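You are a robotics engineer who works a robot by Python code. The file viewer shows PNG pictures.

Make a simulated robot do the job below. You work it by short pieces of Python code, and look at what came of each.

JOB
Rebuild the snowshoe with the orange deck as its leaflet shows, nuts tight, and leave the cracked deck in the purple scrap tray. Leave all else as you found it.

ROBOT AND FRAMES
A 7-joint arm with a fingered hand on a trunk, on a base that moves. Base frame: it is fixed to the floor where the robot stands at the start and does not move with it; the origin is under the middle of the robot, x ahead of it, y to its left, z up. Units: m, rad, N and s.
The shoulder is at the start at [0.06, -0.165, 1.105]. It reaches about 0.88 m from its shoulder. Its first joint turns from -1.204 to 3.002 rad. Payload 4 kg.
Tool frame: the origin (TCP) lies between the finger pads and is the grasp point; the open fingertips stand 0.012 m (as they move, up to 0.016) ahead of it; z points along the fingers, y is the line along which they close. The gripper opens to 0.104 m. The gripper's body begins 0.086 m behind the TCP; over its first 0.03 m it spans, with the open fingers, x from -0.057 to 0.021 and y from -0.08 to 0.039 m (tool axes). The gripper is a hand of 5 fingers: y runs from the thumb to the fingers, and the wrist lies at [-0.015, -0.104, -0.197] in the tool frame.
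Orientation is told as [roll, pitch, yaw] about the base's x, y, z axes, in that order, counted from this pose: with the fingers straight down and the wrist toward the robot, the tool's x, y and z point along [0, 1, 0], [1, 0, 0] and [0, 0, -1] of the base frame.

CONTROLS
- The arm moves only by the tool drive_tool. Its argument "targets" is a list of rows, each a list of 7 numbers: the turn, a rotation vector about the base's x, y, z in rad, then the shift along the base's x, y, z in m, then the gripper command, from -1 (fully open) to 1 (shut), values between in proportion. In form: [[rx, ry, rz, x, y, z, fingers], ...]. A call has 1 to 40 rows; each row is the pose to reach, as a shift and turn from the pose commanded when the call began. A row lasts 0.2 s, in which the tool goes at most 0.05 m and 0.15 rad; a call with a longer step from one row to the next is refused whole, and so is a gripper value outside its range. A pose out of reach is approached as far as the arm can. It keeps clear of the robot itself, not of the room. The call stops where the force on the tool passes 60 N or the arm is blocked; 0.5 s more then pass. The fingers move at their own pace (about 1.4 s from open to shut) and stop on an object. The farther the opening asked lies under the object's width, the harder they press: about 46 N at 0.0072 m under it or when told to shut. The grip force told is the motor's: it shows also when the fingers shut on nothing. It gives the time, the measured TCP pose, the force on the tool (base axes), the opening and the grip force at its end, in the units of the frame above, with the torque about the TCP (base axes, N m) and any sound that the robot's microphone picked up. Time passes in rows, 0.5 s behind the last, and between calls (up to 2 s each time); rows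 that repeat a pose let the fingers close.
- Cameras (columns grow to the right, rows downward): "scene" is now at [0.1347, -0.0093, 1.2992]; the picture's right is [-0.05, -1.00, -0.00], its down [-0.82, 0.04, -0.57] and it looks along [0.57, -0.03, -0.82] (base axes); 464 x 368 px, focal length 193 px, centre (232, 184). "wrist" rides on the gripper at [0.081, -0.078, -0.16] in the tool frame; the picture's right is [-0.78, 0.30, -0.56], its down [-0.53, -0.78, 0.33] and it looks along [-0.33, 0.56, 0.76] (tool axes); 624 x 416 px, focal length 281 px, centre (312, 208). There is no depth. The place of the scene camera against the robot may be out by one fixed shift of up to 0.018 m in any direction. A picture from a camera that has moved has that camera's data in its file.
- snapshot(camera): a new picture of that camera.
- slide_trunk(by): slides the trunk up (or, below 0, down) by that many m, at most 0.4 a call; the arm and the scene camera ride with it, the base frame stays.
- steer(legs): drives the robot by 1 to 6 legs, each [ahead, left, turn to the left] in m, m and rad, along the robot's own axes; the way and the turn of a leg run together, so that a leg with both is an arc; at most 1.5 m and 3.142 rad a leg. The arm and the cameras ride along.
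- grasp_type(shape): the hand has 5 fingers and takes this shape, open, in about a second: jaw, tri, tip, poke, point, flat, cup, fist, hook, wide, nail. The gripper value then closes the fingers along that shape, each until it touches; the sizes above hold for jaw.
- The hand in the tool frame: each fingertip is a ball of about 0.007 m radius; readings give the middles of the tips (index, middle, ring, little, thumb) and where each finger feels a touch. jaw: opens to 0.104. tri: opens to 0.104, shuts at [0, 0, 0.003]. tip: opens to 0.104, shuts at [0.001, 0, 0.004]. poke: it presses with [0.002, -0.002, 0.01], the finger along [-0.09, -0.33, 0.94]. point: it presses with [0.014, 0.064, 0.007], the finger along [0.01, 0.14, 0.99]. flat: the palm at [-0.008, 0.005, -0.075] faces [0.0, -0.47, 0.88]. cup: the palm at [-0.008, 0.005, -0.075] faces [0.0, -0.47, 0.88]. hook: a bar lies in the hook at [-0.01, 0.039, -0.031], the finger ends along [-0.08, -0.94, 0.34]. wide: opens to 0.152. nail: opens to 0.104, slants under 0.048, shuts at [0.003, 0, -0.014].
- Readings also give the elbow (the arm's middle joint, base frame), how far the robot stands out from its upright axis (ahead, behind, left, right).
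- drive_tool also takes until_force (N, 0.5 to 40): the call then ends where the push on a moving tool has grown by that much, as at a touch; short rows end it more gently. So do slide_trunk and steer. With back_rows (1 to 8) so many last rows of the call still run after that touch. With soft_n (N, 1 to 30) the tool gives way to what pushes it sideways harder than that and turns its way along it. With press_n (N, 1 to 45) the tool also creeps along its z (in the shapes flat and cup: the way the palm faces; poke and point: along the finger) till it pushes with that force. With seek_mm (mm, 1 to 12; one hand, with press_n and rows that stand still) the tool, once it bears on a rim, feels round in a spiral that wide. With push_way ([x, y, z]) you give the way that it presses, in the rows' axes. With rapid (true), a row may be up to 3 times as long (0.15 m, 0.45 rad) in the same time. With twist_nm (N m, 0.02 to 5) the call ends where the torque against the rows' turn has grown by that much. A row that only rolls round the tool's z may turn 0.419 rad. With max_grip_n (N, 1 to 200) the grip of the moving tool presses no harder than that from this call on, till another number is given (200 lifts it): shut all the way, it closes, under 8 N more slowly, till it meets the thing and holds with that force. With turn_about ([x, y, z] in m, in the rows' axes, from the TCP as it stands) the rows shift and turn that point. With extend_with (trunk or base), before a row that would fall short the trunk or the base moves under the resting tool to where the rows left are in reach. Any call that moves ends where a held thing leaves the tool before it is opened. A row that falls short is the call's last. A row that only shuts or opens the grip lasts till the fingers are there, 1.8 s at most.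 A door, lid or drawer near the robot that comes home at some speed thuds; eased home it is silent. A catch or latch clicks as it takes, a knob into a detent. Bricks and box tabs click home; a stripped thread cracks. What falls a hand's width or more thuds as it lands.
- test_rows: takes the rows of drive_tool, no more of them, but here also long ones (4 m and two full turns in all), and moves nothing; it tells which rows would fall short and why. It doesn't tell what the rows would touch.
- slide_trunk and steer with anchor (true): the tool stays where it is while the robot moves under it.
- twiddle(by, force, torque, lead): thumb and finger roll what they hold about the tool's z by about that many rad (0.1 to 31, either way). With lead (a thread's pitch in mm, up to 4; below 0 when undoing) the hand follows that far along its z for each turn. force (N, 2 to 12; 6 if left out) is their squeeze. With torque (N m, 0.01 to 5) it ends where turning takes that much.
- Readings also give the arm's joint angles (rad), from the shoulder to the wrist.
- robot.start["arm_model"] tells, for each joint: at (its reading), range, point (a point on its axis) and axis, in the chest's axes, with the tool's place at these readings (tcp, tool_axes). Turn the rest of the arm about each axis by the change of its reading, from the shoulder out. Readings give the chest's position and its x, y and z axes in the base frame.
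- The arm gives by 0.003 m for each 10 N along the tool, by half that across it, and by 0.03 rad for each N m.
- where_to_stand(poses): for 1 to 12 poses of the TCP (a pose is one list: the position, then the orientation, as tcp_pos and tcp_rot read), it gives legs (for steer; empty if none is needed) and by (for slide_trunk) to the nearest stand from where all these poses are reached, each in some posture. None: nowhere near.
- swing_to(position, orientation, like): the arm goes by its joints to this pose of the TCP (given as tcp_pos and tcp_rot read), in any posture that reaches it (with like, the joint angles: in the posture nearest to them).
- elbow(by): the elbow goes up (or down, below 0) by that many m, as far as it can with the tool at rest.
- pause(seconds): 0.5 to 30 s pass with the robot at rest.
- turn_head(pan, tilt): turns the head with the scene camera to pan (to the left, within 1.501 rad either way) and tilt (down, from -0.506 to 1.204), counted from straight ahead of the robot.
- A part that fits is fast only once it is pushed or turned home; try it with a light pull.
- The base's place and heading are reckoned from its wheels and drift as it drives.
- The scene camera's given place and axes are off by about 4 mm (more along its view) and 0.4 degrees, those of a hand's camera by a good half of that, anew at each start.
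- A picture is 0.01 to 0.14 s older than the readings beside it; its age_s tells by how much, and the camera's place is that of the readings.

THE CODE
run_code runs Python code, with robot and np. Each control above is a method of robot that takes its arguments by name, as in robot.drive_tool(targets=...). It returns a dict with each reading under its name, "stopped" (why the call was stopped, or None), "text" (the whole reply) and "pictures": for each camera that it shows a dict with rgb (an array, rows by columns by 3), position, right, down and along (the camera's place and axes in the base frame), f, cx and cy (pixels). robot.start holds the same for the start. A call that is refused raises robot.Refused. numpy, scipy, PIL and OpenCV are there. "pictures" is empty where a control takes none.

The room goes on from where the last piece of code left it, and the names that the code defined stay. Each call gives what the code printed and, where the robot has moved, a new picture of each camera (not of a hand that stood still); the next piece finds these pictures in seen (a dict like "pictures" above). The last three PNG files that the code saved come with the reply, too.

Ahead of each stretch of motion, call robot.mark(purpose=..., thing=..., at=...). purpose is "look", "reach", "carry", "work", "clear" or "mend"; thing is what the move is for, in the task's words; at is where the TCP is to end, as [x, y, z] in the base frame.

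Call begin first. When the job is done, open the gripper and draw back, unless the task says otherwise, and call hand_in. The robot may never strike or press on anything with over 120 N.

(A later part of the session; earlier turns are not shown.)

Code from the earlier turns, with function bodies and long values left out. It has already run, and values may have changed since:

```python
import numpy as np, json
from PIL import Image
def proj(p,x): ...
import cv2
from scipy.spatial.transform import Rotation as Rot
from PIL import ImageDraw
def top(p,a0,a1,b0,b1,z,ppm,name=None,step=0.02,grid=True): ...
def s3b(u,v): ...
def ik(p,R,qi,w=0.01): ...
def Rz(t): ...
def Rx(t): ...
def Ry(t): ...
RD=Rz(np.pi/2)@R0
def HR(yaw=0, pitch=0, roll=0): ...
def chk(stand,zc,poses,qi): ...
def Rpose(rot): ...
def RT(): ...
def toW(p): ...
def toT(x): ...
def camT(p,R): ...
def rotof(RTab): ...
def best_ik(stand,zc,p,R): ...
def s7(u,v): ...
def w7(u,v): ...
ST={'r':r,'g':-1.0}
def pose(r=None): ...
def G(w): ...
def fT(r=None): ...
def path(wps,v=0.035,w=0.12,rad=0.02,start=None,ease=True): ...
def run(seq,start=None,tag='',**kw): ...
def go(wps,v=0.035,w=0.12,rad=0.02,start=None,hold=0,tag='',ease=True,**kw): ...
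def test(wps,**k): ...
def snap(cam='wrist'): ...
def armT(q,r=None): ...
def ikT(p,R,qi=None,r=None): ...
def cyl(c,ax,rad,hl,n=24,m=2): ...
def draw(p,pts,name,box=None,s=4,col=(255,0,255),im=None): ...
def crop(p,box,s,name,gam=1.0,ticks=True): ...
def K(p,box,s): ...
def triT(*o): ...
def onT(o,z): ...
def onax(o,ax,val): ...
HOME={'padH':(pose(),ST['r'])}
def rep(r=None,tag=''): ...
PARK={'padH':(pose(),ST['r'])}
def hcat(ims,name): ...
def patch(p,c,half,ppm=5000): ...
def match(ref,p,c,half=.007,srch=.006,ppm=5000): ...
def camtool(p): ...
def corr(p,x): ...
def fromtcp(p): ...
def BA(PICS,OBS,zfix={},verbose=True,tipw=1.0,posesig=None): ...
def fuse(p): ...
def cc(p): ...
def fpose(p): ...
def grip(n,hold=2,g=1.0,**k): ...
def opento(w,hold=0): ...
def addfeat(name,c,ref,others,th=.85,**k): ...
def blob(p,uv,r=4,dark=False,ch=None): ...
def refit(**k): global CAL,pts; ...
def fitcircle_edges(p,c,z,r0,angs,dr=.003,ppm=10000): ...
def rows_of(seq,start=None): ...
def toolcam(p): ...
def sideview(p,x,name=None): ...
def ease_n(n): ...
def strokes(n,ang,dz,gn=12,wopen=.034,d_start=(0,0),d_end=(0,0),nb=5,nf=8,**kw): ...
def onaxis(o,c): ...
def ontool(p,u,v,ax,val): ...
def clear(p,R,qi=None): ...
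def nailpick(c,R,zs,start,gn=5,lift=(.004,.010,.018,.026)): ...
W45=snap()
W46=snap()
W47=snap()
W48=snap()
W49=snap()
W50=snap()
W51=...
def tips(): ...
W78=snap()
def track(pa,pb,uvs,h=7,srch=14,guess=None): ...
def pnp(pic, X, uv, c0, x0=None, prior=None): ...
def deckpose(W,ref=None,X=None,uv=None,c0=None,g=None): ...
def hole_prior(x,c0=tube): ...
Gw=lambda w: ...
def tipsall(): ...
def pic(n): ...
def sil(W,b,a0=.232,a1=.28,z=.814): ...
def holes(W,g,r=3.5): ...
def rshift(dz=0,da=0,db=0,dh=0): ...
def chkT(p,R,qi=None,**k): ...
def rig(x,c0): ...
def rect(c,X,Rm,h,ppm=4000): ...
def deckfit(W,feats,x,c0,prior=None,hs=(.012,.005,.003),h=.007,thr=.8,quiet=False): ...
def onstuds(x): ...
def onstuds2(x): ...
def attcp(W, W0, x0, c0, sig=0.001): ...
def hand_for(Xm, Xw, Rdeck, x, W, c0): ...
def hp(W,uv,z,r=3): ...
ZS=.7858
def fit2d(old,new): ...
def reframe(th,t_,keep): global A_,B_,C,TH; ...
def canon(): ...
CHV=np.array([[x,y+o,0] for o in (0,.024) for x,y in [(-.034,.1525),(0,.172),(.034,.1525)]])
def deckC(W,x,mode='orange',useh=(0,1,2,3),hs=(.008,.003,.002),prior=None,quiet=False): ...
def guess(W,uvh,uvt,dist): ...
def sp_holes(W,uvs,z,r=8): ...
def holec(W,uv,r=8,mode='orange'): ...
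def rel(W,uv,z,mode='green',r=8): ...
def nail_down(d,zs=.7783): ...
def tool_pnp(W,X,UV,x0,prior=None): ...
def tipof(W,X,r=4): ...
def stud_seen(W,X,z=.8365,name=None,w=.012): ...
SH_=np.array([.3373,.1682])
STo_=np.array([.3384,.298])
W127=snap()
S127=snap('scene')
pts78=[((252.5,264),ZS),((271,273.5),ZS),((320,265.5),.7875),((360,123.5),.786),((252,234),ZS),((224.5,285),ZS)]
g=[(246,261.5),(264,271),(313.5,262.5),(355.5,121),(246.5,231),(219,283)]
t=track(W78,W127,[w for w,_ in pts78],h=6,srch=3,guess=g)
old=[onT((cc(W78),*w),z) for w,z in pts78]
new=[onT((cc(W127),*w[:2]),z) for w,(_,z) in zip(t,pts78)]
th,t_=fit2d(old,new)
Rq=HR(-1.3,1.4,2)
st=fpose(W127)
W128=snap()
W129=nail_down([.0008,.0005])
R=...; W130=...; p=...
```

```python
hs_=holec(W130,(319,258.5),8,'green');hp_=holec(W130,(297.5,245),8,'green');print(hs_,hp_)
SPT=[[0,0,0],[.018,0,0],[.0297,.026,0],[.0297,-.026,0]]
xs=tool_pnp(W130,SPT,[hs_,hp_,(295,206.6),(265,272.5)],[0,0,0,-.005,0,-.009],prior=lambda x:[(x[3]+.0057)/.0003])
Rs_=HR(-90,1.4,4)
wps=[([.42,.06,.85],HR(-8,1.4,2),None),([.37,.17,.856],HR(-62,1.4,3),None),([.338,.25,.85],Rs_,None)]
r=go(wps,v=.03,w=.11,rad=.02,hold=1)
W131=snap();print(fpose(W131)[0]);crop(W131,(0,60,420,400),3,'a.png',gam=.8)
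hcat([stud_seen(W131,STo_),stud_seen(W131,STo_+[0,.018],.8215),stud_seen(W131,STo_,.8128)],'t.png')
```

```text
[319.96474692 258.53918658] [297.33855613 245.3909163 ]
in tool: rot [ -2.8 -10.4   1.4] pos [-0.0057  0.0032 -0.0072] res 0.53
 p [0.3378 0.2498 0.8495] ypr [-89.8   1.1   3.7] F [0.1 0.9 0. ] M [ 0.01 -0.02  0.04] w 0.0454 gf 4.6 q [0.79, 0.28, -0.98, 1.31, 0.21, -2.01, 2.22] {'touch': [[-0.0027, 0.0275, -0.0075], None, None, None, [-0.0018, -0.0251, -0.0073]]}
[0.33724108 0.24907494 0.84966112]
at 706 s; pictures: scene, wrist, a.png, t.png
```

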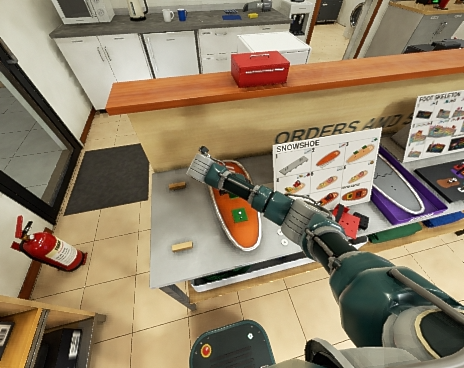

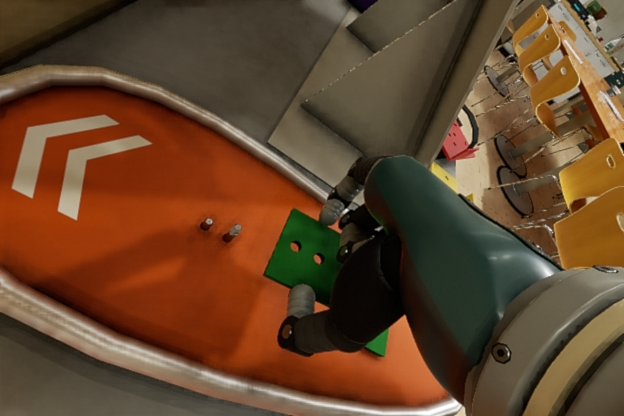

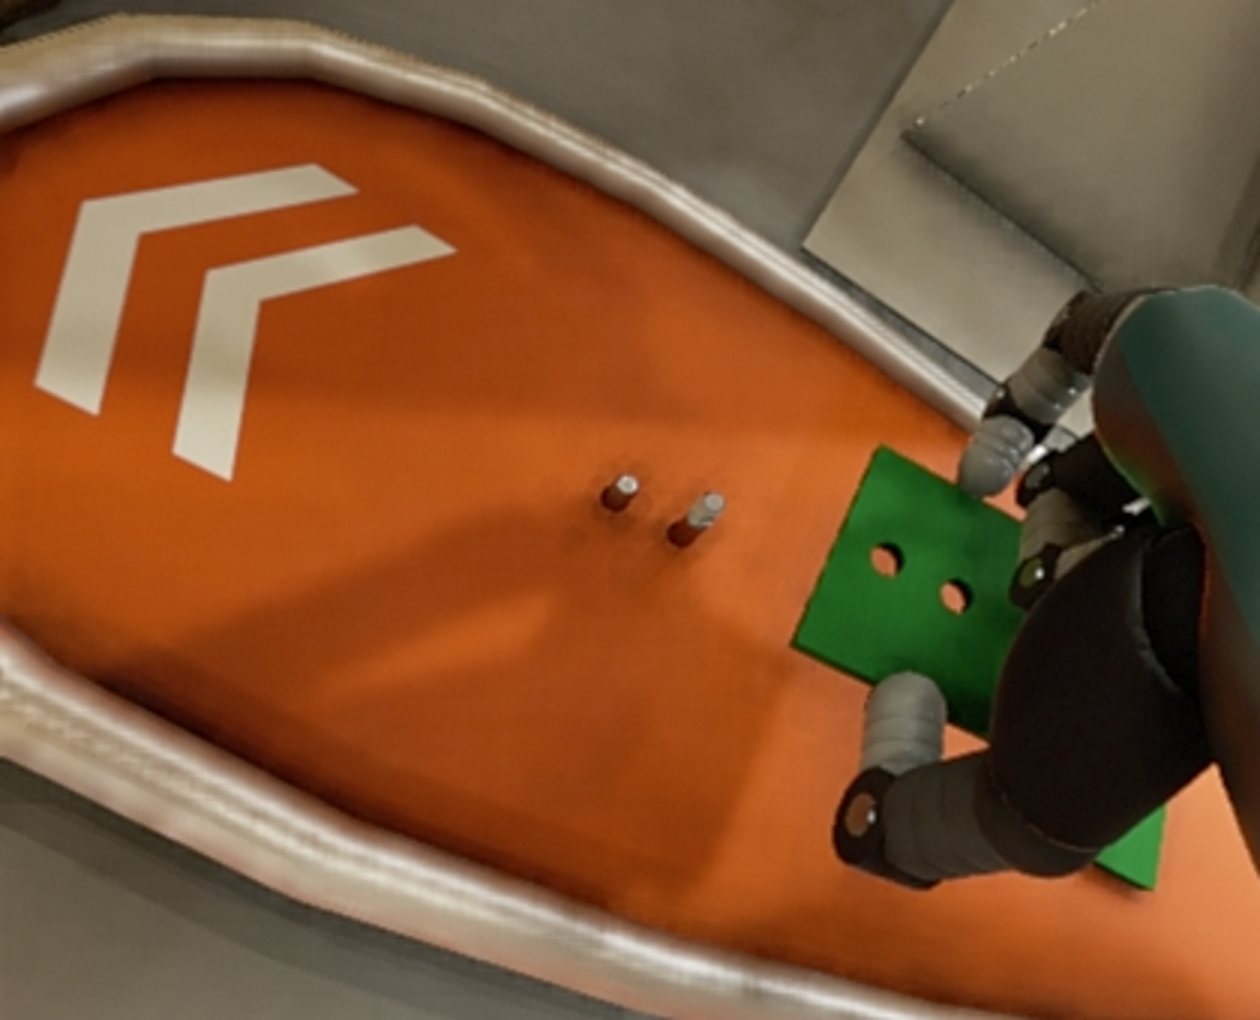

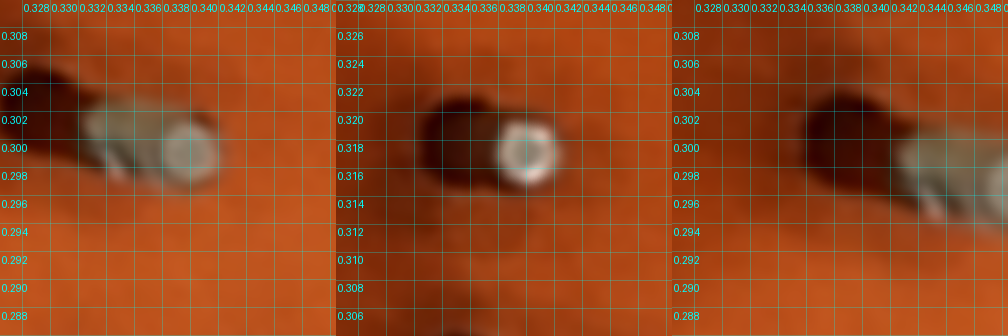

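```python
def offset(Wref,W,Xs,h=.008,s=.004):
    # how the fixed points Xs of picture Wref read in picture W
    ca,cb=cc(Wref),cc(W);D=[]
    for X in Xs:
        uv=proj(cb,toW(X))
        if not(10<uv[0]<614 and 10<uv[1]<406): continue
        T=rect(ca,X,np.eye(3),h,8000);I=rect(cb,X,np.eye(3),h+s,8000);res=cv2.matchTemplate(I,T,cv2.TM_CCOEFF_NORMED);_,mx,_,loc=cv2.minMaxLoc(res)
        if mx>.85: d=(np.array(loc)-(np.array(res.shape[::-1])-1)/2)/8000;D.append([*X[:2],X[0]+d[0],X[1]-d[1]])
    D=np.array(D);print('offsets mm',((D[:,2:]-D[:,:2])*1000).round(1).tolist());return D
CHW=[np.array([.3395+x,.2335+y,.8135]) for x,y,_ in CHV]
STUD_T=np.array([.340,.2991]);
def spfit(W,x0,model,guess_x,py=.002):
    c=toolcam(W);Y=np.array(model,float)@Rot.from_rotvec(x0[:3]).as_matrix().T+x0[3:];g=[proj(c,y) for y in Y]
    UV=[holec(W,g[0],8,'green'),holec(W,g[1],8,'green')]
    a=np.asarray(W['rgb']).astype('float32');gr=np.clip(a[...,1]-a[...,0],0,None)
    for w in g[2:]:
        q=cv2.cornerSubPix(gr,np.array([[w-.5]],'float32'),(5,5),(-1,-1),(3,30,.01))[0,0]+.5;UV.append(q)
    print(np.round(UV,1).tolist())
    return tool_pnp(W,model,UV,x0,prior=lambda x:[(x[3]-guess_x)/.0006,(x[4]-py)/.0008])
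xs=spfit(W131,xs,SPT,-.0057)
Rs_=HR(-89.6,1.4,8);st=fpose(W131);tg=np.r_[STUD_T,.856]-Rs_@xs[3:];print(tg)
r=go([(tg+[0,-.01,.002],Rs_,None),(tg,Rs_,None)],v=.012,w=.03,rad=.003,start=st)
p,R=pose();r=go([(p+[0,0,-.0115],R,None)],v=.003,rad=.001,hold=1)
W132=snap();xs=spfit(W132,xs,SPT,-.0057);p,R=fpose(W132)
D=offset(W131,W132,CHW);th,t_=fit2d(D[:,:2],D[:,2:]);stud=STUD_T+(D[:,2:]-D[:,:2]).mean(0)
Rsp=R@Rot.from_rotvec(xs[:3]).as_matrix();ht=p+R@xs[3:];print('hole top',ht.round(4),'bottom',(ht+Rsp@[0,0,.0035]).round(4),'pin hole',(ht+Rsp@[.018,0,0]).round(4),'stud',stud.round(4))
```

```text
[[318.8, 259.0], [295.4, 246.7], [294.2, 209.5], [265.4, 274.1]]
in tool: rot [ 1.5 -9.8  1.2] pos [-0.0056  0.0022 -0.0066] res 0.27
[0.33791246 0.30557126 0.85019026]
 p [0.3387 0.3052 0.8493] ypr [-89.9   1.7   8. ] F [-0.7  0.4  0.3] M [-0.03  0.03  0.01] w 0.0454 gf 4.6 q [0.87, 0.2, -0.98, 1.08, 0.16, -1.86, 2.2] {'touch': [[-0.0026, 0.0267, -0.0082], None, None, None, [-0.0018, -0.0257, -0.0065]]}
 p [0.3393 0.3073 0.8377] ypr [-89.9   1.7   8. ] F [-0.2 -0.1  0.6] M [ 0.05 -0.03  0.  ] w 0.0454 gf 4.9 q [0.86, 0.19, -0.99, 1.04, 0.15, -1.83, 2.21] {'touch': [[-0.0031, 0.0269, -0.008], None, None, None, [-0.0022, -0.0252, -0.0073]]}
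[[318.9, 258.7], [295.2, 246.8], [293.9, 209.9], [264.7, 275.0]]
in tool: rot [  0.  -12.7   1. ] pos [-0.0056  0.0023 -0.0068] res 0.28
offsets mm [[0.1, 0.4], [0.0, 0.4], [0.1, 0.5], [0.0, 0.2], [0.0, 0.4], [0.0, 0.5]]
turn 0.0029 shift [ 0.0012 -0.0006] res [[-0.0, -0.0001], [0.0, 0.0], [-0.0, -0.0], [0.0, 0.0], [-0.0, 0.0], [0.0, -0.0]]
hole top [0.3411 0.3003 0.844 ] bottom [0.3412 0.3001 0.8405] pin hole [0.3414 0.3183 0.8425] stud [0.34   0.2995]
at 710 s; pictures: scene, wrist
```

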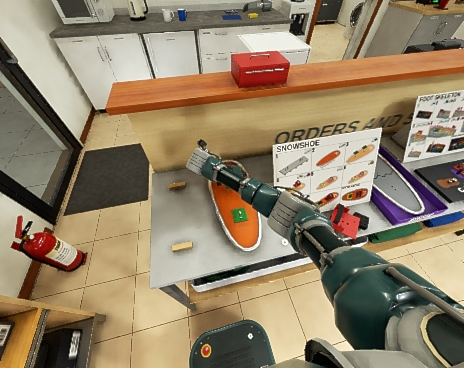

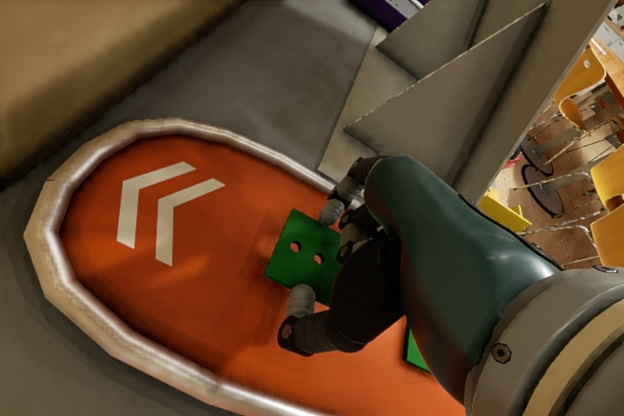

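```python
def holeview(W,xs,stud,name='t.png',th=.0035,rad=.00365):
    p,R=fpose(W);Rsp=R@Rot.from_rotvec(xs[:3]).as_matrix();ht=p+R@xs[3:];hb=ht+Rsp@[0,0,th];print('hole top',ht.round(4),'bottom',hb.round(4))
    c=cc(W);a0,b1=stud[0]-.012,stud[1]+.012
    im=top(c,a0,a0+.024,b1-.024,b1,.8365,25000,None,step=.002);im=Image.fromarray(((np.asarray(im)/255.)**.6*255).astype('uint8'));d=ImageDraw.Draw(im)
    for X,col in [(ht,(255,255,0)),(hb,(0,255,255))]:
        P_=[onT((c,*proj(c,toW(X+Rsp@np.array([np.cos(t),np.sin(t),0])*rad))),.8365) for t in np.linspace(0,2*np.pi,30)]
        d.line([((q[0]-a0)*25000,(b1-q[1])*25000) for q in P_],fill=col)
    im.save(name)
p,R=pose()
r=go([(p+[-.001,-.0007,-.0012],R,None),(p+[-.001,-.0007,-.0042],R,None)],v=.001,rad=.0003,hold=1,until_force=2.5)
W133=snap();D=offset(W131,W133,CHW);stud=STUD_T+(D[:,2:]-D[:,:2]).mean(0);print(stud)
holeview(W133,xs,stud);crop(W133,(230,170,400,340),5,'a.png',gam=.7)
```

```text
p [0.3398 0.3057 0.8333] ypr [-89.9   1.7   8. ] F [ 0.3 -0.5 -0.3] M [-0.02  0.04  0.01] w 0.0454 gf 4.9 q [0.86, 0.19, -0.99, 1.03, 0.15, -1.82, 2.21] {'touch': [[-0.0028, 0.0268, -0.0079], None, None, None, [-0.0017, -0.0253, -0.0066]]}
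offsets mm [[0.9, 0.2], [0.9, 0.2], [1.0, 0.2], [0.7, 0.1], [0.9, 0.4], [1.0, 0.2]]
[0.34089583 0.29935   ]
hole top [0.341  0.2988 0.8393] bottom [0.3411 0.2985 0.8358]
at 711 s; pictures: scene, wrist, t.png, a.png
```

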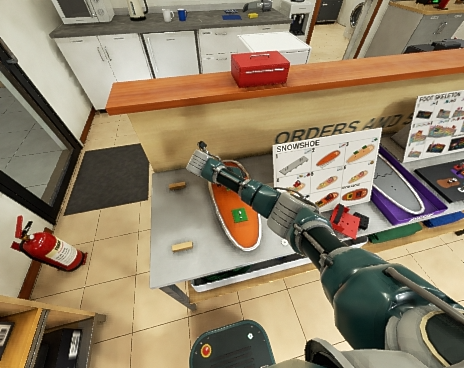

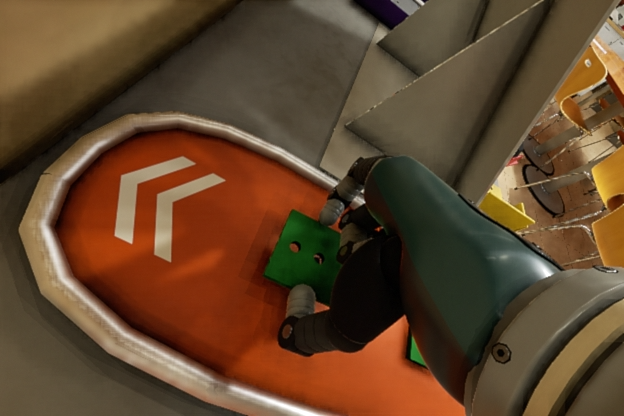

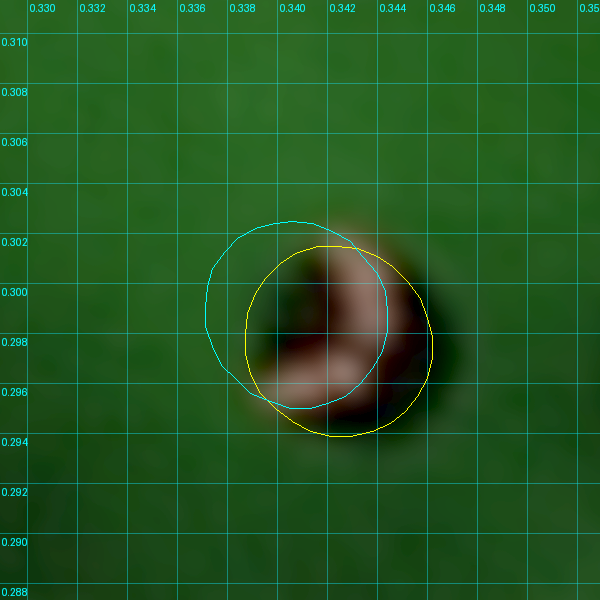

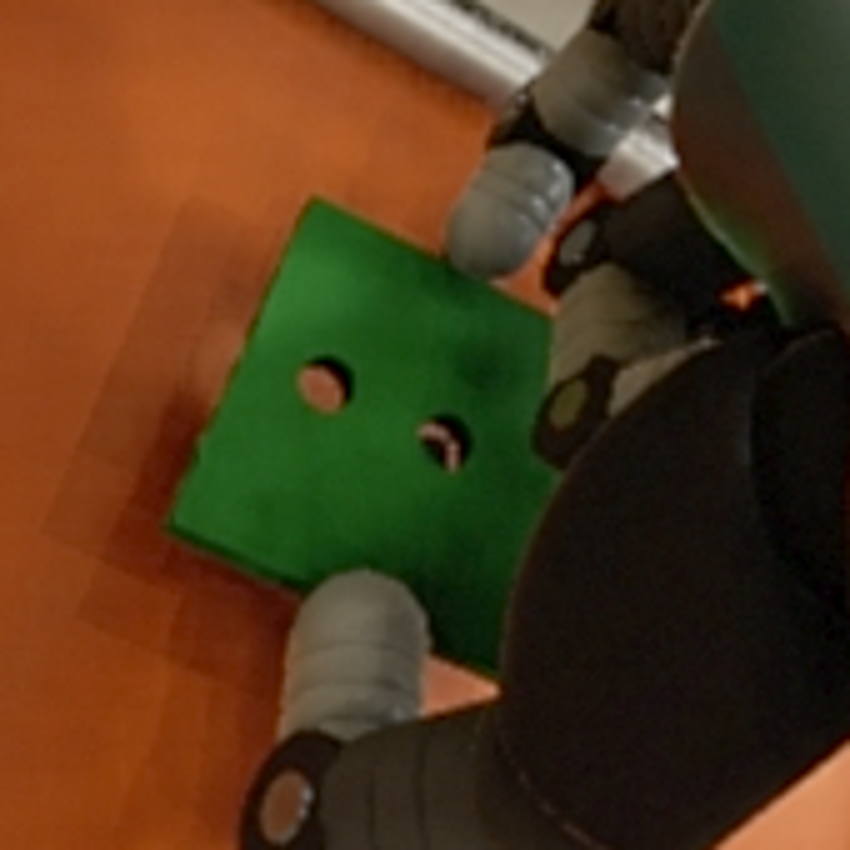

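```python
p,R=pose()
r=go([(p+[-.0005,.0005,-.001],R,None),(p+[-.0005,.0005,-.012],R,None)],v=.0015,rad=.0003,hold=1,until_force=3)
W134=snap();print(fpose(W134)[0]);crop(W134,(230,170,400,340),5,'a.png',gam=.7)
```

```text
p [0.3379 0.3064 0.8221] ypr [-89.9   1.7   8.1] F [ 1.7 -0.8  0.6] M [0.02 0.01 0.02] w 0.0457 gf 5.1 q [0.85, 0.17, -0.99, 1.0, 0.14, -1.79, 2.22] {'touch': [[-0.0036, 0.0272, -0.0078], None, None, None, [-0.0031, -0.0253, -0.0071]]}
[0.33750006 0.3061126  0.82180734]
at 714 s; pictures: scene, wrist, a.png
```

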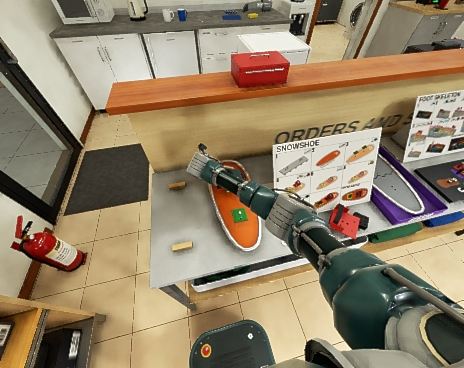

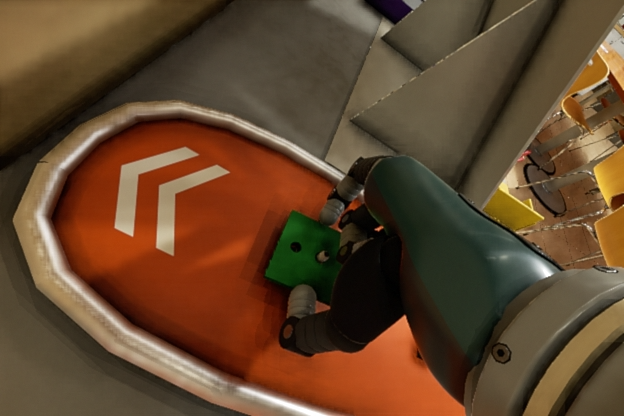

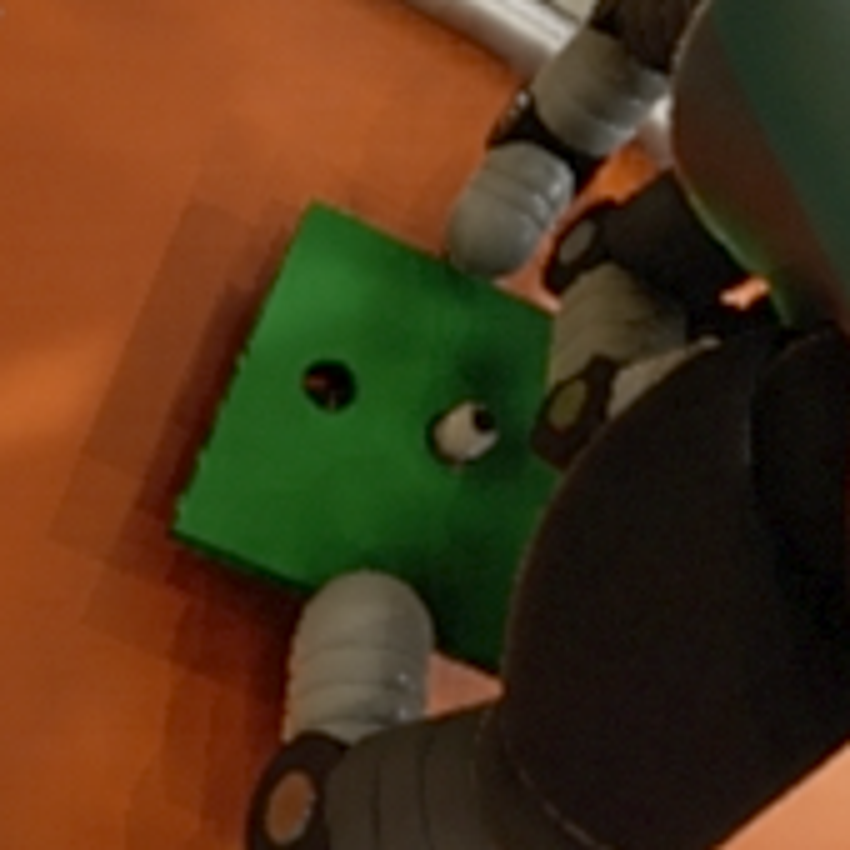

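```python
import inspect
rep()
W135=snap();S135=snap('scene')
Image.fromarray(W135['rgb']).resize((1248,832),Image.BICUBIC).save('a.png')
Image.fromarray(S135['rgb']).resize((928,736),Image.BICUBIC).save('b.png')
top(cc(W135),.305,.375,.27,.34,.8215,11000,'c.png',step=.01)
print(ST['cmd'][0] if 'cmd' in ST else None)
```

```text
p [0.3379 0.3064 0.8221] ypr [-89.9   1.7   8.1] F [ 1.7 -0.8  0.6] M [0.02 0.01 0.02] w 0.0457 gf 5.1 q [0.85, 0.17, -0.99, 1.0, 0.14, -1.79, 2.22] {'touch': [[-0.0036, 0.0272, -0.0078], None, None, None, [-0.0031, -0.0253, -0.0071]]}
[0.33925934 0.30615671 0.8213    ]
at 714 s; pictures: a.png, b.png, c.png
```

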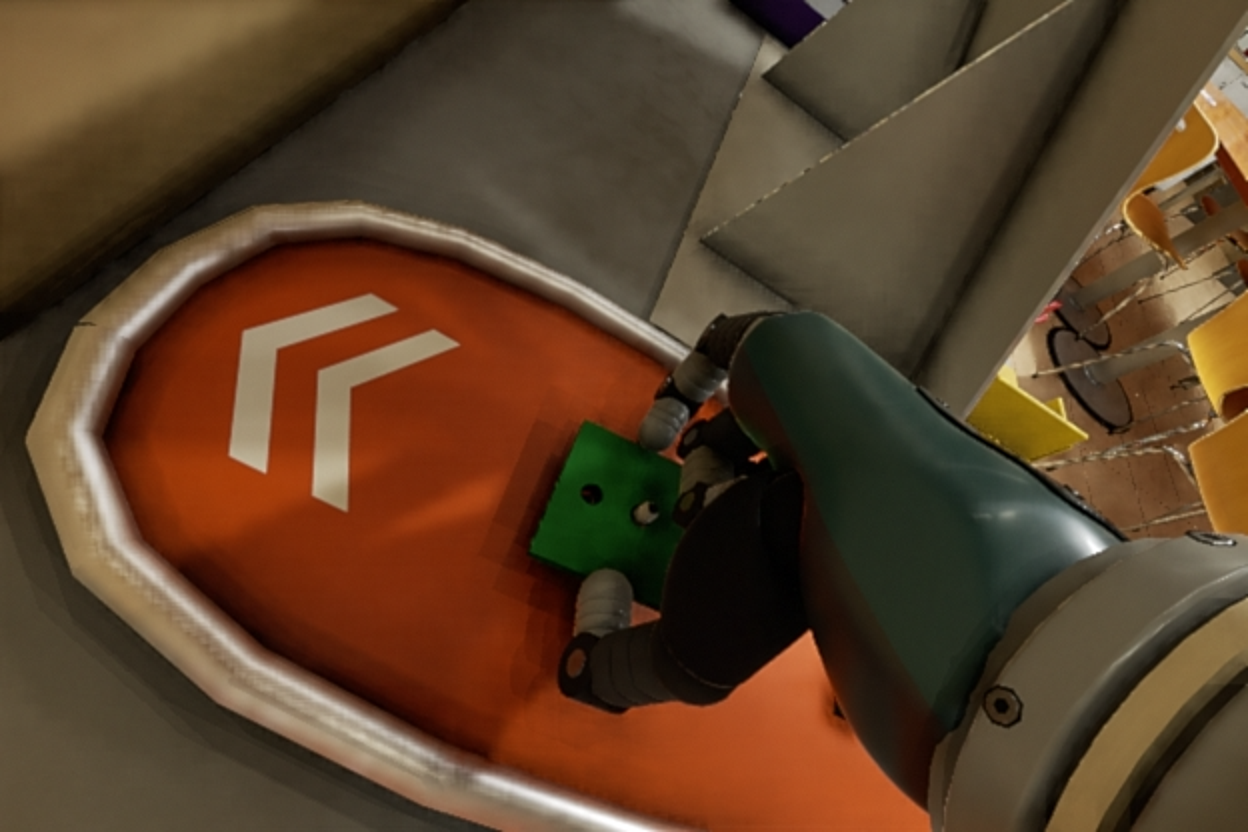

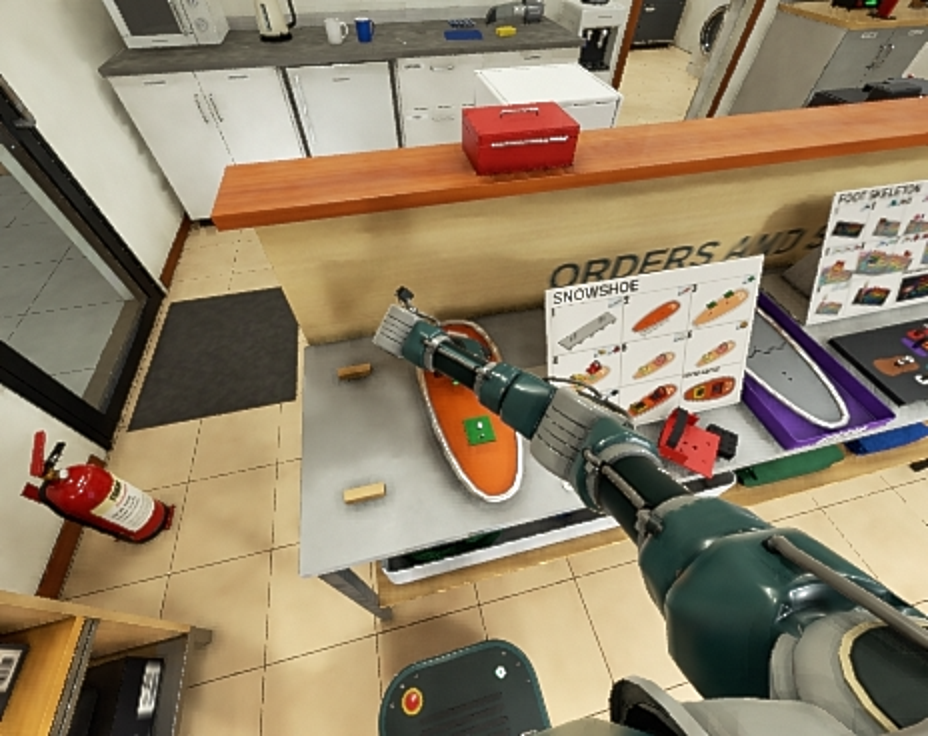

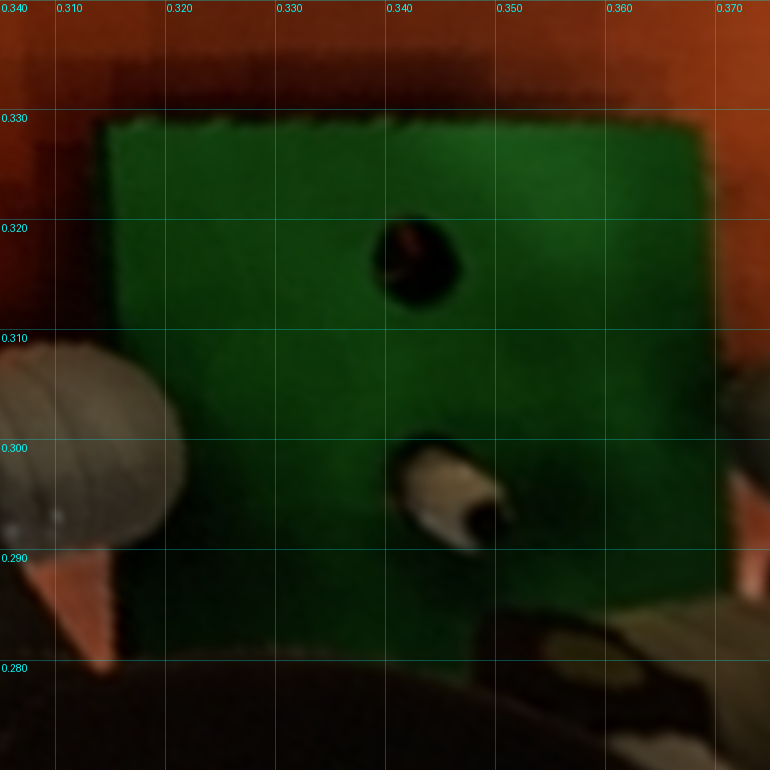

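```python
p,R=pose()
robot.mark(purpose='carry',thing='green spacer (toe)',at=toW([p[0]+.0006,p[1]-.0004,.8095]).tolist())
r=go([(p+[.0006,-.0004,-.003],R,None),([p[0]+.0006,p[1]-.0004,.8090],R,None)],v=.003,rad=.001,until_force=3)
W136=snap()
top(cc(W136),.305,.375,.27,.34,.8165,11000,'c.png',step=.01)
```

```text
p [0.3392 0.3059 0.809 ] ypr [-89.9   1.7   8. ] F [-0.5 -0.8 -0.6] M [0.03 0.02 0.02] w 0.0457 gf 4.8 q [0.84, 0.16, -0.99, 0.96, 0.13, -1.75, 2.22] {'stopped': "stopped in row 6: the force on the tool changed by as much as was asked; the commanded pose now lies on the row's line, as far along as the tool got", 'touch': [[-0.0023, 0.0269, -0.0087], None, None, None, [-0.0019, -0.0252, -0.0066]]}
at 716 s; pictures: scene, wrist, c.png
```

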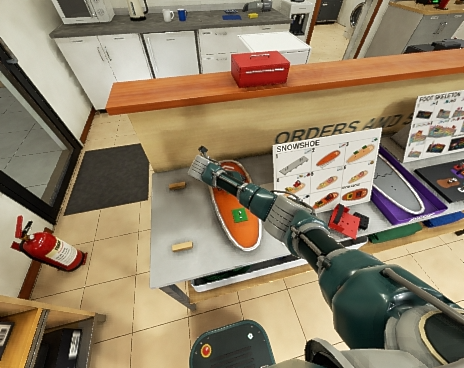

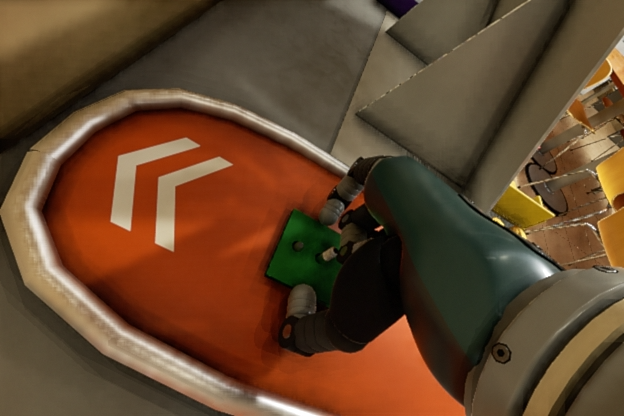

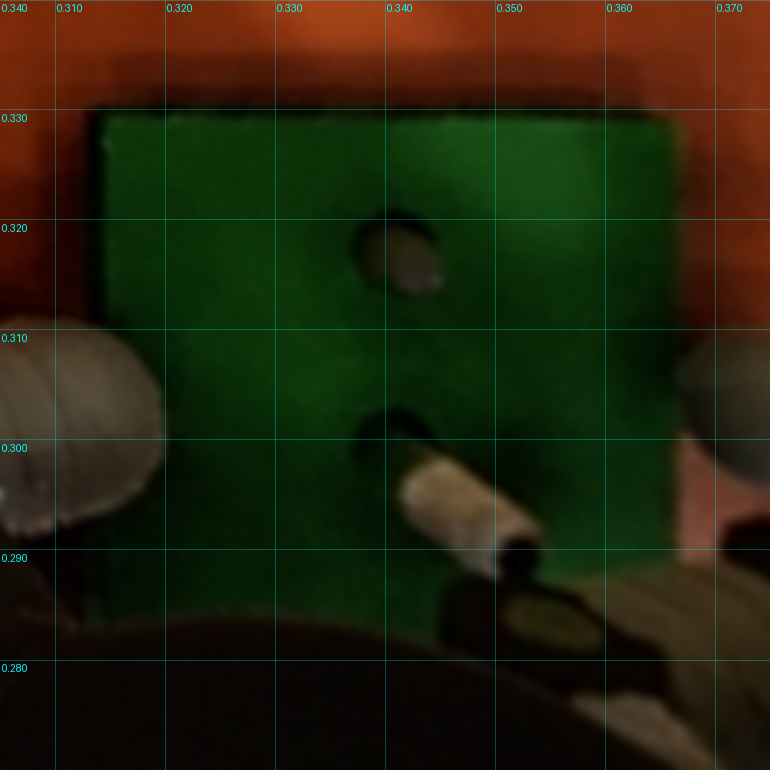

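```python
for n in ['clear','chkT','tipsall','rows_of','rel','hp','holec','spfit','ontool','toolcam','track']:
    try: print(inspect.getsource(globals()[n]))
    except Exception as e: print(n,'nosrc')
print({k:(np.round(v[0],4) if isinstance(v,tuple) else v) for k,v in PARK.items()})
print({k:(np.round(v[0],4) if isinstance(v,tuple) else v) for k,v in HOME.items()})
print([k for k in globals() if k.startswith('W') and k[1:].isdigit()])
for n in ['W44','W45','W46','W47','W48','W49','W50','W51','W52','W53']:
    if n in globals():
        W=globals()[n];p,R=fpose(W);print(n,p.round(4),Rot.from_matrix(R@RD.T).as_euler('yxz',degrees=True)[::-1].round(1),W['r']['width'])
hcat([Image.fromarray(W46['rgb']),Image.fromarray(W47['rgb'])],'a.png')
hcat([Image.fromarray(W48['rgb']),Image.fromarray(W49['rgb'])],'b.png')
hcat([Image.fromarray(W50['rgb']),Image.fromarray(W51['rgb'])],'c.png')
```

```text
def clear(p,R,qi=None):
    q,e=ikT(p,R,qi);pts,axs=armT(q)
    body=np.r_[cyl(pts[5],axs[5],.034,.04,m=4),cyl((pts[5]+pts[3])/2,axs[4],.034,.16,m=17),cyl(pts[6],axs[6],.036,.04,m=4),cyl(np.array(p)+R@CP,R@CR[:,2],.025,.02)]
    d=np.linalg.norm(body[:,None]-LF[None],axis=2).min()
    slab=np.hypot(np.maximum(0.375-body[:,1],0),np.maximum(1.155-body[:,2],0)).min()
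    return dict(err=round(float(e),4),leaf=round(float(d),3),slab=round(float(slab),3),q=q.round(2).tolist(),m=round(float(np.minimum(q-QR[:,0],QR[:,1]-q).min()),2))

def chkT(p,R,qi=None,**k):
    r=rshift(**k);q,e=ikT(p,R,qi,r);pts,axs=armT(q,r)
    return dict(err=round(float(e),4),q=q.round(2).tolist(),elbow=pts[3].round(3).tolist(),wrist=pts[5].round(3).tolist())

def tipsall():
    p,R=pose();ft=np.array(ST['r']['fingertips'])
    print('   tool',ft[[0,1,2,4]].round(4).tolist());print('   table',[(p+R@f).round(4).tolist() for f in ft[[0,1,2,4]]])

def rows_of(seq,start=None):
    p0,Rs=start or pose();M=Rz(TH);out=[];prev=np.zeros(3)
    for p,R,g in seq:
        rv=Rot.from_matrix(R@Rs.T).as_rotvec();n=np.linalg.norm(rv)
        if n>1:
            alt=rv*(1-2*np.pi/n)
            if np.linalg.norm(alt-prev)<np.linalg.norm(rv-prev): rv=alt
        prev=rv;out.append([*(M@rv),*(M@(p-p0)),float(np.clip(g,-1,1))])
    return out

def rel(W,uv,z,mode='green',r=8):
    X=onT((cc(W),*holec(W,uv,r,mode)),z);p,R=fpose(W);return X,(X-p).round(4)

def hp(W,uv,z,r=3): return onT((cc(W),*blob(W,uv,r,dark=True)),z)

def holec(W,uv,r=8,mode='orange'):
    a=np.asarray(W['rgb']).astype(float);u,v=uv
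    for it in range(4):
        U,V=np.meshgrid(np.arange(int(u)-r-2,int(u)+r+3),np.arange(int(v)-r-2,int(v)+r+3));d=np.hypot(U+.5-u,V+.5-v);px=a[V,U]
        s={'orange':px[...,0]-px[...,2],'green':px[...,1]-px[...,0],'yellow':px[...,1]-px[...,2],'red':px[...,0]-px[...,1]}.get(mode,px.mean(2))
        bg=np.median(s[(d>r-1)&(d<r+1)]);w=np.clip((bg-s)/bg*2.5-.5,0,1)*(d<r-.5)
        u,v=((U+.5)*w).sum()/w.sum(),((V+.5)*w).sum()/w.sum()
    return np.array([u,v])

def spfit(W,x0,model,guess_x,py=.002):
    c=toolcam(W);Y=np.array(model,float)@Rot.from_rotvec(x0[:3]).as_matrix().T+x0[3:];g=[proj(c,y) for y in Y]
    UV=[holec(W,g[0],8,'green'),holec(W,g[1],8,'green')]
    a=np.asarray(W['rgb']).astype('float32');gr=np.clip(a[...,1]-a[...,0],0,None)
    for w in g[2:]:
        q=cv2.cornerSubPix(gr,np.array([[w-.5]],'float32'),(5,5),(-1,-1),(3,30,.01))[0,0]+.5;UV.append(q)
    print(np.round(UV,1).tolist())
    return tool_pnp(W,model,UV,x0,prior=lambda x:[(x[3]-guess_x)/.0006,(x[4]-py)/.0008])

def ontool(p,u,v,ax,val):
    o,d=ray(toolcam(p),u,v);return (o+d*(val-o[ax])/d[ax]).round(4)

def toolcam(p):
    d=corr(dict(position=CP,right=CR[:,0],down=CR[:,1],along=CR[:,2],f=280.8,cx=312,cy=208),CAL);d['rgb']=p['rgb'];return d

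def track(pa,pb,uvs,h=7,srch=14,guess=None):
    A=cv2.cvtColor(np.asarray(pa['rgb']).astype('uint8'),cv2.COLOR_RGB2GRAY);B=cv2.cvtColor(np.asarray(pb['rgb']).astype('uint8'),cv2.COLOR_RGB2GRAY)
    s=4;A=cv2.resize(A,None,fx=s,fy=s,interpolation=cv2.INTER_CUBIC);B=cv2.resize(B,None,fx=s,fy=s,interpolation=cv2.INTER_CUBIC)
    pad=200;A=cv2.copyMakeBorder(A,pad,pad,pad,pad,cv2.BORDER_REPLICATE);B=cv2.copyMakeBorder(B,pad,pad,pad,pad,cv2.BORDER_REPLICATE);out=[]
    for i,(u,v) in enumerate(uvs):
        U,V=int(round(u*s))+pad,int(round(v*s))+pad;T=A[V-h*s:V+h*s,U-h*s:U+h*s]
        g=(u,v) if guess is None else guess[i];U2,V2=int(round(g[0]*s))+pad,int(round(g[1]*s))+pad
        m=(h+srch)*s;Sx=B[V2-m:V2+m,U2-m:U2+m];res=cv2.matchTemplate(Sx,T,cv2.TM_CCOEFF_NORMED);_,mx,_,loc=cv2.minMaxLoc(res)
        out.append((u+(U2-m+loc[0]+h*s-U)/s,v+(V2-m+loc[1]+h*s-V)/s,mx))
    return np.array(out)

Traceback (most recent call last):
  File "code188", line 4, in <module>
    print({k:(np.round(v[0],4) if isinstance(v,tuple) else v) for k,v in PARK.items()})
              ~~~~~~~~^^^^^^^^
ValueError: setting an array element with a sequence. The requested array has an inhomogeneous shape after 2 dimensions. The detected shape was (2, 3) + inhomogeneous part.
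at 716 s; pictures: none, as the robot has not moved
```

```python
def ypr(R): return Rot.from_matrix(R@RD.T).as_euler('yxz',degrees=True)[::-1].round(1)
def show(v):
    if isinstance(v,np.ndarray) and v.shape==(3,3): return ypr(v).tolist()
    if isinstance(v,np.ndarray): return v.round(4).tolist()
    if isinstance(v,(tuple,list)): return [show(x) for x in v]
    if isinstance(v,dict): return {k:show(x) for k,x in v.items() if k not in('rgb','r')}
    return v
for k,v in PARK.items(): print('PARK',k,str(show(v))[:300])
for k,v in HOME.items(): print('HOME',k,str(show(v))[:300])
for n in ['W43','W44','W45','W46','W47','W48','W49','W50','W51','W52','W53','W54','W55']:
    if n in globals():
        W=globals()[n];p,R=fpose(W);print(n,p.round(4),ypr(R),W['r']['width'] if 'r' in W else None, W['r']['fingertips'] if 'r' in W else None)
hcat([Image.fromarray(W45['rgb']),Image.fromarray(W46['rgb'])],'a.png')
hcat([Image.fromarray(W47['rgb']),Image.fromarray(W48['rgb'])],'b.png')
hcat([Image.fromarray(W49['rgb']),Image.fromarray(W51['rgb'])],'c.png')
```

```text
PARK padH [[[0.7893, 0.0478, 0.7936], [44.6, 0.2, -9.8]], {'stopped': "stopped in row 10: the force on the tool changed by as much as was asked; the commanded pose now lies on the row's line, as far along as the tool got", 'text': "time_s: 49.4\ntcp_pos: [1.1733, -0.1848, 0.7936]\ntcp_rot: [-0.171, -0.003, 2.
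PARK padT [[[0.7009, 0.0497, 0.7937], [-44.6, -0.0, 5.0]], {'stopped': "stopped in row 8: the force on the tool changed by as much as was asked; the commanded pose now lies on the row's line, as far along as the tool got", 'text': "time_s: 69.4\ntcp_pos: [1.0857, -0.1967, 0.7937]\ntcp_rot: [0.088, 0.0, 0.948]
PARK nutH [[[0.525, 0.0264, 0.7926], [20.2, 0.2, 0.0]], {'stopped': "stopped in row 6: the force on the tool changed by as much as was asked; the commanded pose now lies on the row's line, as far along as the tool got", 'text': "time_s: 229.0\ntcp_pos: [0.9154, -0.2471, 0.7923]\ntcp_rot: [0.0, -0.002, 2.079]\
PARK nutT [[[0.5159, 0.0667, 0.7928], [-44.9, 0.1, 0.1]], {'stopped': "stopped in row 7: the force on the tool changed by as much as was asked; the commanded pose now lies on the row's line, as far along as the tool got", 'text': "time_s: 376.0\ntcp_pos: [0.9003, -0.2083, 0.7925]\ntcp_rot: [0.0, 0.0, 0.943]\n
PARK washH [[[0.4734, 0.0356, 0.775], [0.1, -0.0, 0.1]], {'stopped': "stopped in row 7: the force on the tool changed by as much as was asked; the commanded pose now lies on the row's line, as far along as the tool got", 'text': "time_s: 397.8\ntcp_pos: [0.8639, -0.2461, 0.7754]\ntcp_rot: [0.001, 0.0, 1.728]\n
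PARK washT [[[0.4733, 0.0779, 0.7745], [-45.1, 0.1, 0.1]], {'stopped': "stopped in row 9: the force on the tool changed by as much as was asked; the commanded pose now lies on the row's line, as far along as the tool got", 'text': "time_s: 414.6\ntcp_pos: [0.8561, -0.204, 0.7753]\ntcp_rot: [0.002, -0.002, 0.93
PARK bindH [[[0.5783, 0.0477, 0.8063], [-0.2, 0.0, -9.6]], {'stopped': "stopped in row 8: the force on the tool changed by as much as was asked; the commanded pose now lies on the row's line, as far along as the tool got", 'text': "time_s: 438.0\ntcp_pos: [0.9647, -0.2172, 0.8065]\ntcp_rot: [-0.168, 0.001, 1.7
PARK bindT [[[0.7021, 0.0558, 0.831], [-44.8, -0.1, 5.0]], {'stopped': "stopped in row 8: the force on the tool changed by as much as was asked; the commanded pose now lies on the row's line, as far along as the tool got", 'text': "time_s: 461.7\ntcp_pos: [1.0865, -0.1904, 0.831]\ntcp_rot: [0.088, 0.001, 0.946
PARK spH [[[0.2124, 0.0434, 0.7781], [-0.1, 1.3, 0.0]], {'stopped': "stopped in row 7: the force on the tool changed by as much as was asked; the commanded pose now lies on the row's line, as far along as the tool got", 'text': "time_s: 511.1\ntcp_pos: [0.6047, -0.2788, 0.7781]\ntcp_rot: [0.0, -0.02, 1.725]\
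PARK spT [[[0.4291, 0.0433, 0.7783], [0.1, 1.5, 3.1]], {'stopped': "stopped in row 6: the force on the tool changed by as much as was asked; the commanded pose now lies on the row's line, as far along as the tool got", 'text': "time_s: 534.7\ntcp_pos: [0.8182, -0.2453, 0.7783]\ntcp_rot: [0.054, -0.026, 1.729
HOME padH [[[0.3361, 0.1778, 0.8358], [89.9, 0.1, -10.2]], {'stopped': None, 'text': "time_s: 40.9\ntcp_pos: [0.7054, -0.1268, 0.8358]\ntcp_rot: [-0.178, -0.001, -2.988]\nft_force: [-1.5, 0.7, 3.3]\nmean force: [-1.57, 0.29, 2.96]\nmoment: [-0.06, 0.16, -0.04]\nwidth: 0.0456\ngrip_force: 25.1\nshape: tri\nfin
HOME padT [[[0.3393, 0.2915, 0.8357], [-90.1, -0.3, 5.2]], {'stopped': None, 'text': "time_s: 61.3\ntcp_pos: [0.6909, -0.014, 0.8357]\ntcp_rot: [0.09, 0.006, 0.154]\nft_force: [1.4, -0.3, 0.8]\nmean force: [0.7, 0.08, 0.72]\nmoment: [0.01, 0.04, 0.0]\nwidth: 0.0428\ngrip_force: 24.6\nshape: tri\nfingertips: [
HOME bindH [[[0.3378, 0.1376, 0.8433], [90.1, -0.3, -9.5]], {'stopped': None, 'text': "time_s: 430.1\ntcp_pos: [0.7131, -0.1666, 0.8433]\ntcp_rot: [-0.165, 0.006, -2.984]\nft_force: [2.2, 0.0, 0.2]\nmean force: [0.69, -0.08, 0.2]\nmoment: [0.0, -0.01, -0.03]\nwidth: 0.09\ngrip_force: 19.8\nshape: tri\nfingerti
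HOME bindT [[[0.3405, 0.326, 0.8472], [-90.0, 0.3, 5.0]], {'stopped': None, 'text': "time_s: 452.5\ntcp_pos: [0.6859, 0.0207, 0.8471]\ntcp_rot: [0.087, -0.006, 0.155]\nft_force: [-2.5, -0.1, -0.4]\nmean force: [-1.35, -0.19, 0.28]\nmoment: [0.04, 0.04, -0.05]\nwidth: 0.0892\ngrip_force: 20.4\nshape: tri\nfinge
HOME spH [[[0.337, 0.1648, 0.806], [-90.0, 1.4, 0.1]], {'stopped': None, 'text': "time_s: 503.1\ntcp_pos: [0.7096, -0.1386, 0.806]\ntcp_rot: [0.002, -0.024, 0.157]\nft_force: [0.2, 0.5, 2.8]\nmean force: [-0.31, -0.24, 3.21]\nmoment: [0.03, 0.01, 0.01]\nwidth: 0.0452\ngrip_force: 5.1\nshape: nail\nfingertips
HOME spT [[[0.3397, 0.2984, 0.8088], [-90.2, 1.5, 4.9]], {'stopped': None, 'text': "time_s: 526.4\ntcp_pos: [0.6902, -0.0071, 0.8088]\ntcp_rot: [0.086, -0.026, 0.153]\nft_force: [1.0, 0.3, 4.7]\nmean force: [0.49, 0.19, 4.05]\nmoment: [-0.01, 0.06, -0.01]\nwidth: 0.0463\ngrip_force: 5.3\nshape: nail\nfingert
HOME deck [[[0.2547, 0.2435, 0.816], [94.8, -31.7, 0.1]], {'stopped': None, 'text': "time_s: 584.3\ntcp_pos: [0.6148, -0.0746, 0.816]\ntcp_rot: [0.001, 0.553, -2.902]\nft_force: [-0.1, 0.4, -0.2]\nmean force: [-0.29, 0.03, 0.22]\nmoment: [-0.03, 0.09, -0.03]\nwidth: 0.0065\ngrip_force: 44.5\nshape: tri\nfinge
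W43 [0.473  0.0778 0.7744] [-45.1   0.2   0.2] 0.0372 [[0.0002, 0.0265, -0.0137], [-0.0087, -0.0036, -0.0478], [-0.0258, -0.0064, -0.0558], [-0.0358, -0.008, -0.0621], [0.0017, -0.0242, -0.0149]]
W44 [0.3381 0.1343 0.8923] [ 90.1   0.1 -10.2] 0.0964 [[0.0079, 0.059, 0.0041], [-0.0084, 0.055, 0.0045], [-0.0258, -0.0064, -0.0558], [-0.0358, -0.008, -0.0621], [0.0015, -0.0577, 0.0022]]
W45 [0.3348 0.1394 0.8657] [ 90.1   0.1 -10.2] 0.0969 [[0.008, 0.0545, 0.004], [-0.0094, 0.0588, 0.0037], [-0.0258, -0.0064, -0.0558], [-0.0358, -0.008, -0.0621], [0.0001, -0.0605, 0.0008]]
W46 [0.3378 0.1376 0.8433] [90.1 -0.3 -9.5] 0.09 [[0.0095, 0.0538, 0.0036], [-0.0087, 0.0535, 0.0041], [-0.0248, -0.0076, -0.0616], [-0.0367, -0.0082, -0.0684], [-0.0008, -0.0519, 0.0031]]
W47 [0.3373 0.1381 0.8722] [90.2 -0.3 -9.5] 0.0902 [[0.0095, 0.0538, 0.0036], [-0.0087, 0.0535, 0.0041], [-0.0253, -0.0042, -0.0653], [-0.0363, -0.0054, -0.0702], [-0.0011, -0.0522, 0.0028]]
W48 [0.5783 0.0477 0.8063] [-0.2  0.  -9.6] 0.0903 [[0.0097, 0.0542, 0.003], [-0.0087, 0.0535, 0.0041], [-0.0253, -0.0042, -0.0653], [-0.0363, -0.0054, -0.0702], [-0.0002, -0.0516, 0.0034]]
W49 [0.5783 0.0477 0.8063] [-0.2 -0.1 -9.6] 0.0948 [[0.0083, 0.0592, 0.0027], [-0.0094, 0.0587, 0.0042], [-0.0248, -0.0066, -0.0562], [-0.0375, -0.008, -0.0634], [-0.0005, -0.0601, 0.0008]]
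W50 [0.3357 0.3264 0.8708] [-90.1   0.3   5. ] 0.0948 [[0.0083, 0.0592, 0.0027], [-0.0094, 0.0587, 0.0042], [-0.0243, -0.0069, -0.0549], [-0.0373, -0.0088, -0.0617], [-0.0005, -0.0601, 0.0008]]
W51 [0.3405 0.326  0.8472] [-90.    0.3   5. ] 0.0892 [[0.0092, 0.0525, 0.0044], [-0.0089, 0.0517, 0.0036], [-0.026, -0.0069, -0.0607], [-0.0353, -0.0075, -0.0672], [-0.0005, -0.0543, 0.0032]]
W52 [0.3396 0.3268 0.8755] [-90.1   0.3   5. ] 0.0893 [[0.0092, 0.0525, 0.0044], [-0.0088, 0.0524, 0.0036], [-0.0251, -0.0053, -0.064], [-0.0374, -0.0057, -0.0708], [-0.0003, -0.053, 0.0023]]
W53 [0.7021 0.0558 0.831 ] [-44.8  -0.1   5. ] 0.0889 [[0.0083, 0.0521, 0.004], [-0.009, 0.0519, 0.0045], [-0.0252, -0.0038, -0.0659], [-0.0374, -0.0057, -0.0708], [-0.0003, -0.0545, 0.0035]]
W54 [0.7021 0.0559 0.8309] [-44.8  -0.2   5. ] 0.0963 [[0.0089, 0.0566, 0.0021], [-0.0093, 0.0583, 0.0043], [-0.0254, -0.007, -0.0546], [-0.0369, -0.0078, -0.0625], [-0.0001, -0.0588, 0.0009]]
W55 [0.3358 0.1543 0.8759] [-0.4  0.1 -0.2] 0.0951 [[-0.0005, 0.0568, 0.0029], [-0.0093, -0.0036, -0.0453], [-0.0254, -0.007, -0.0546], [-0.0369, -0.0078, -0.0625], [-0.0001, -0.0588, 0.0009]]
at 716 s; pictures: a.png, b.png, c.png
```

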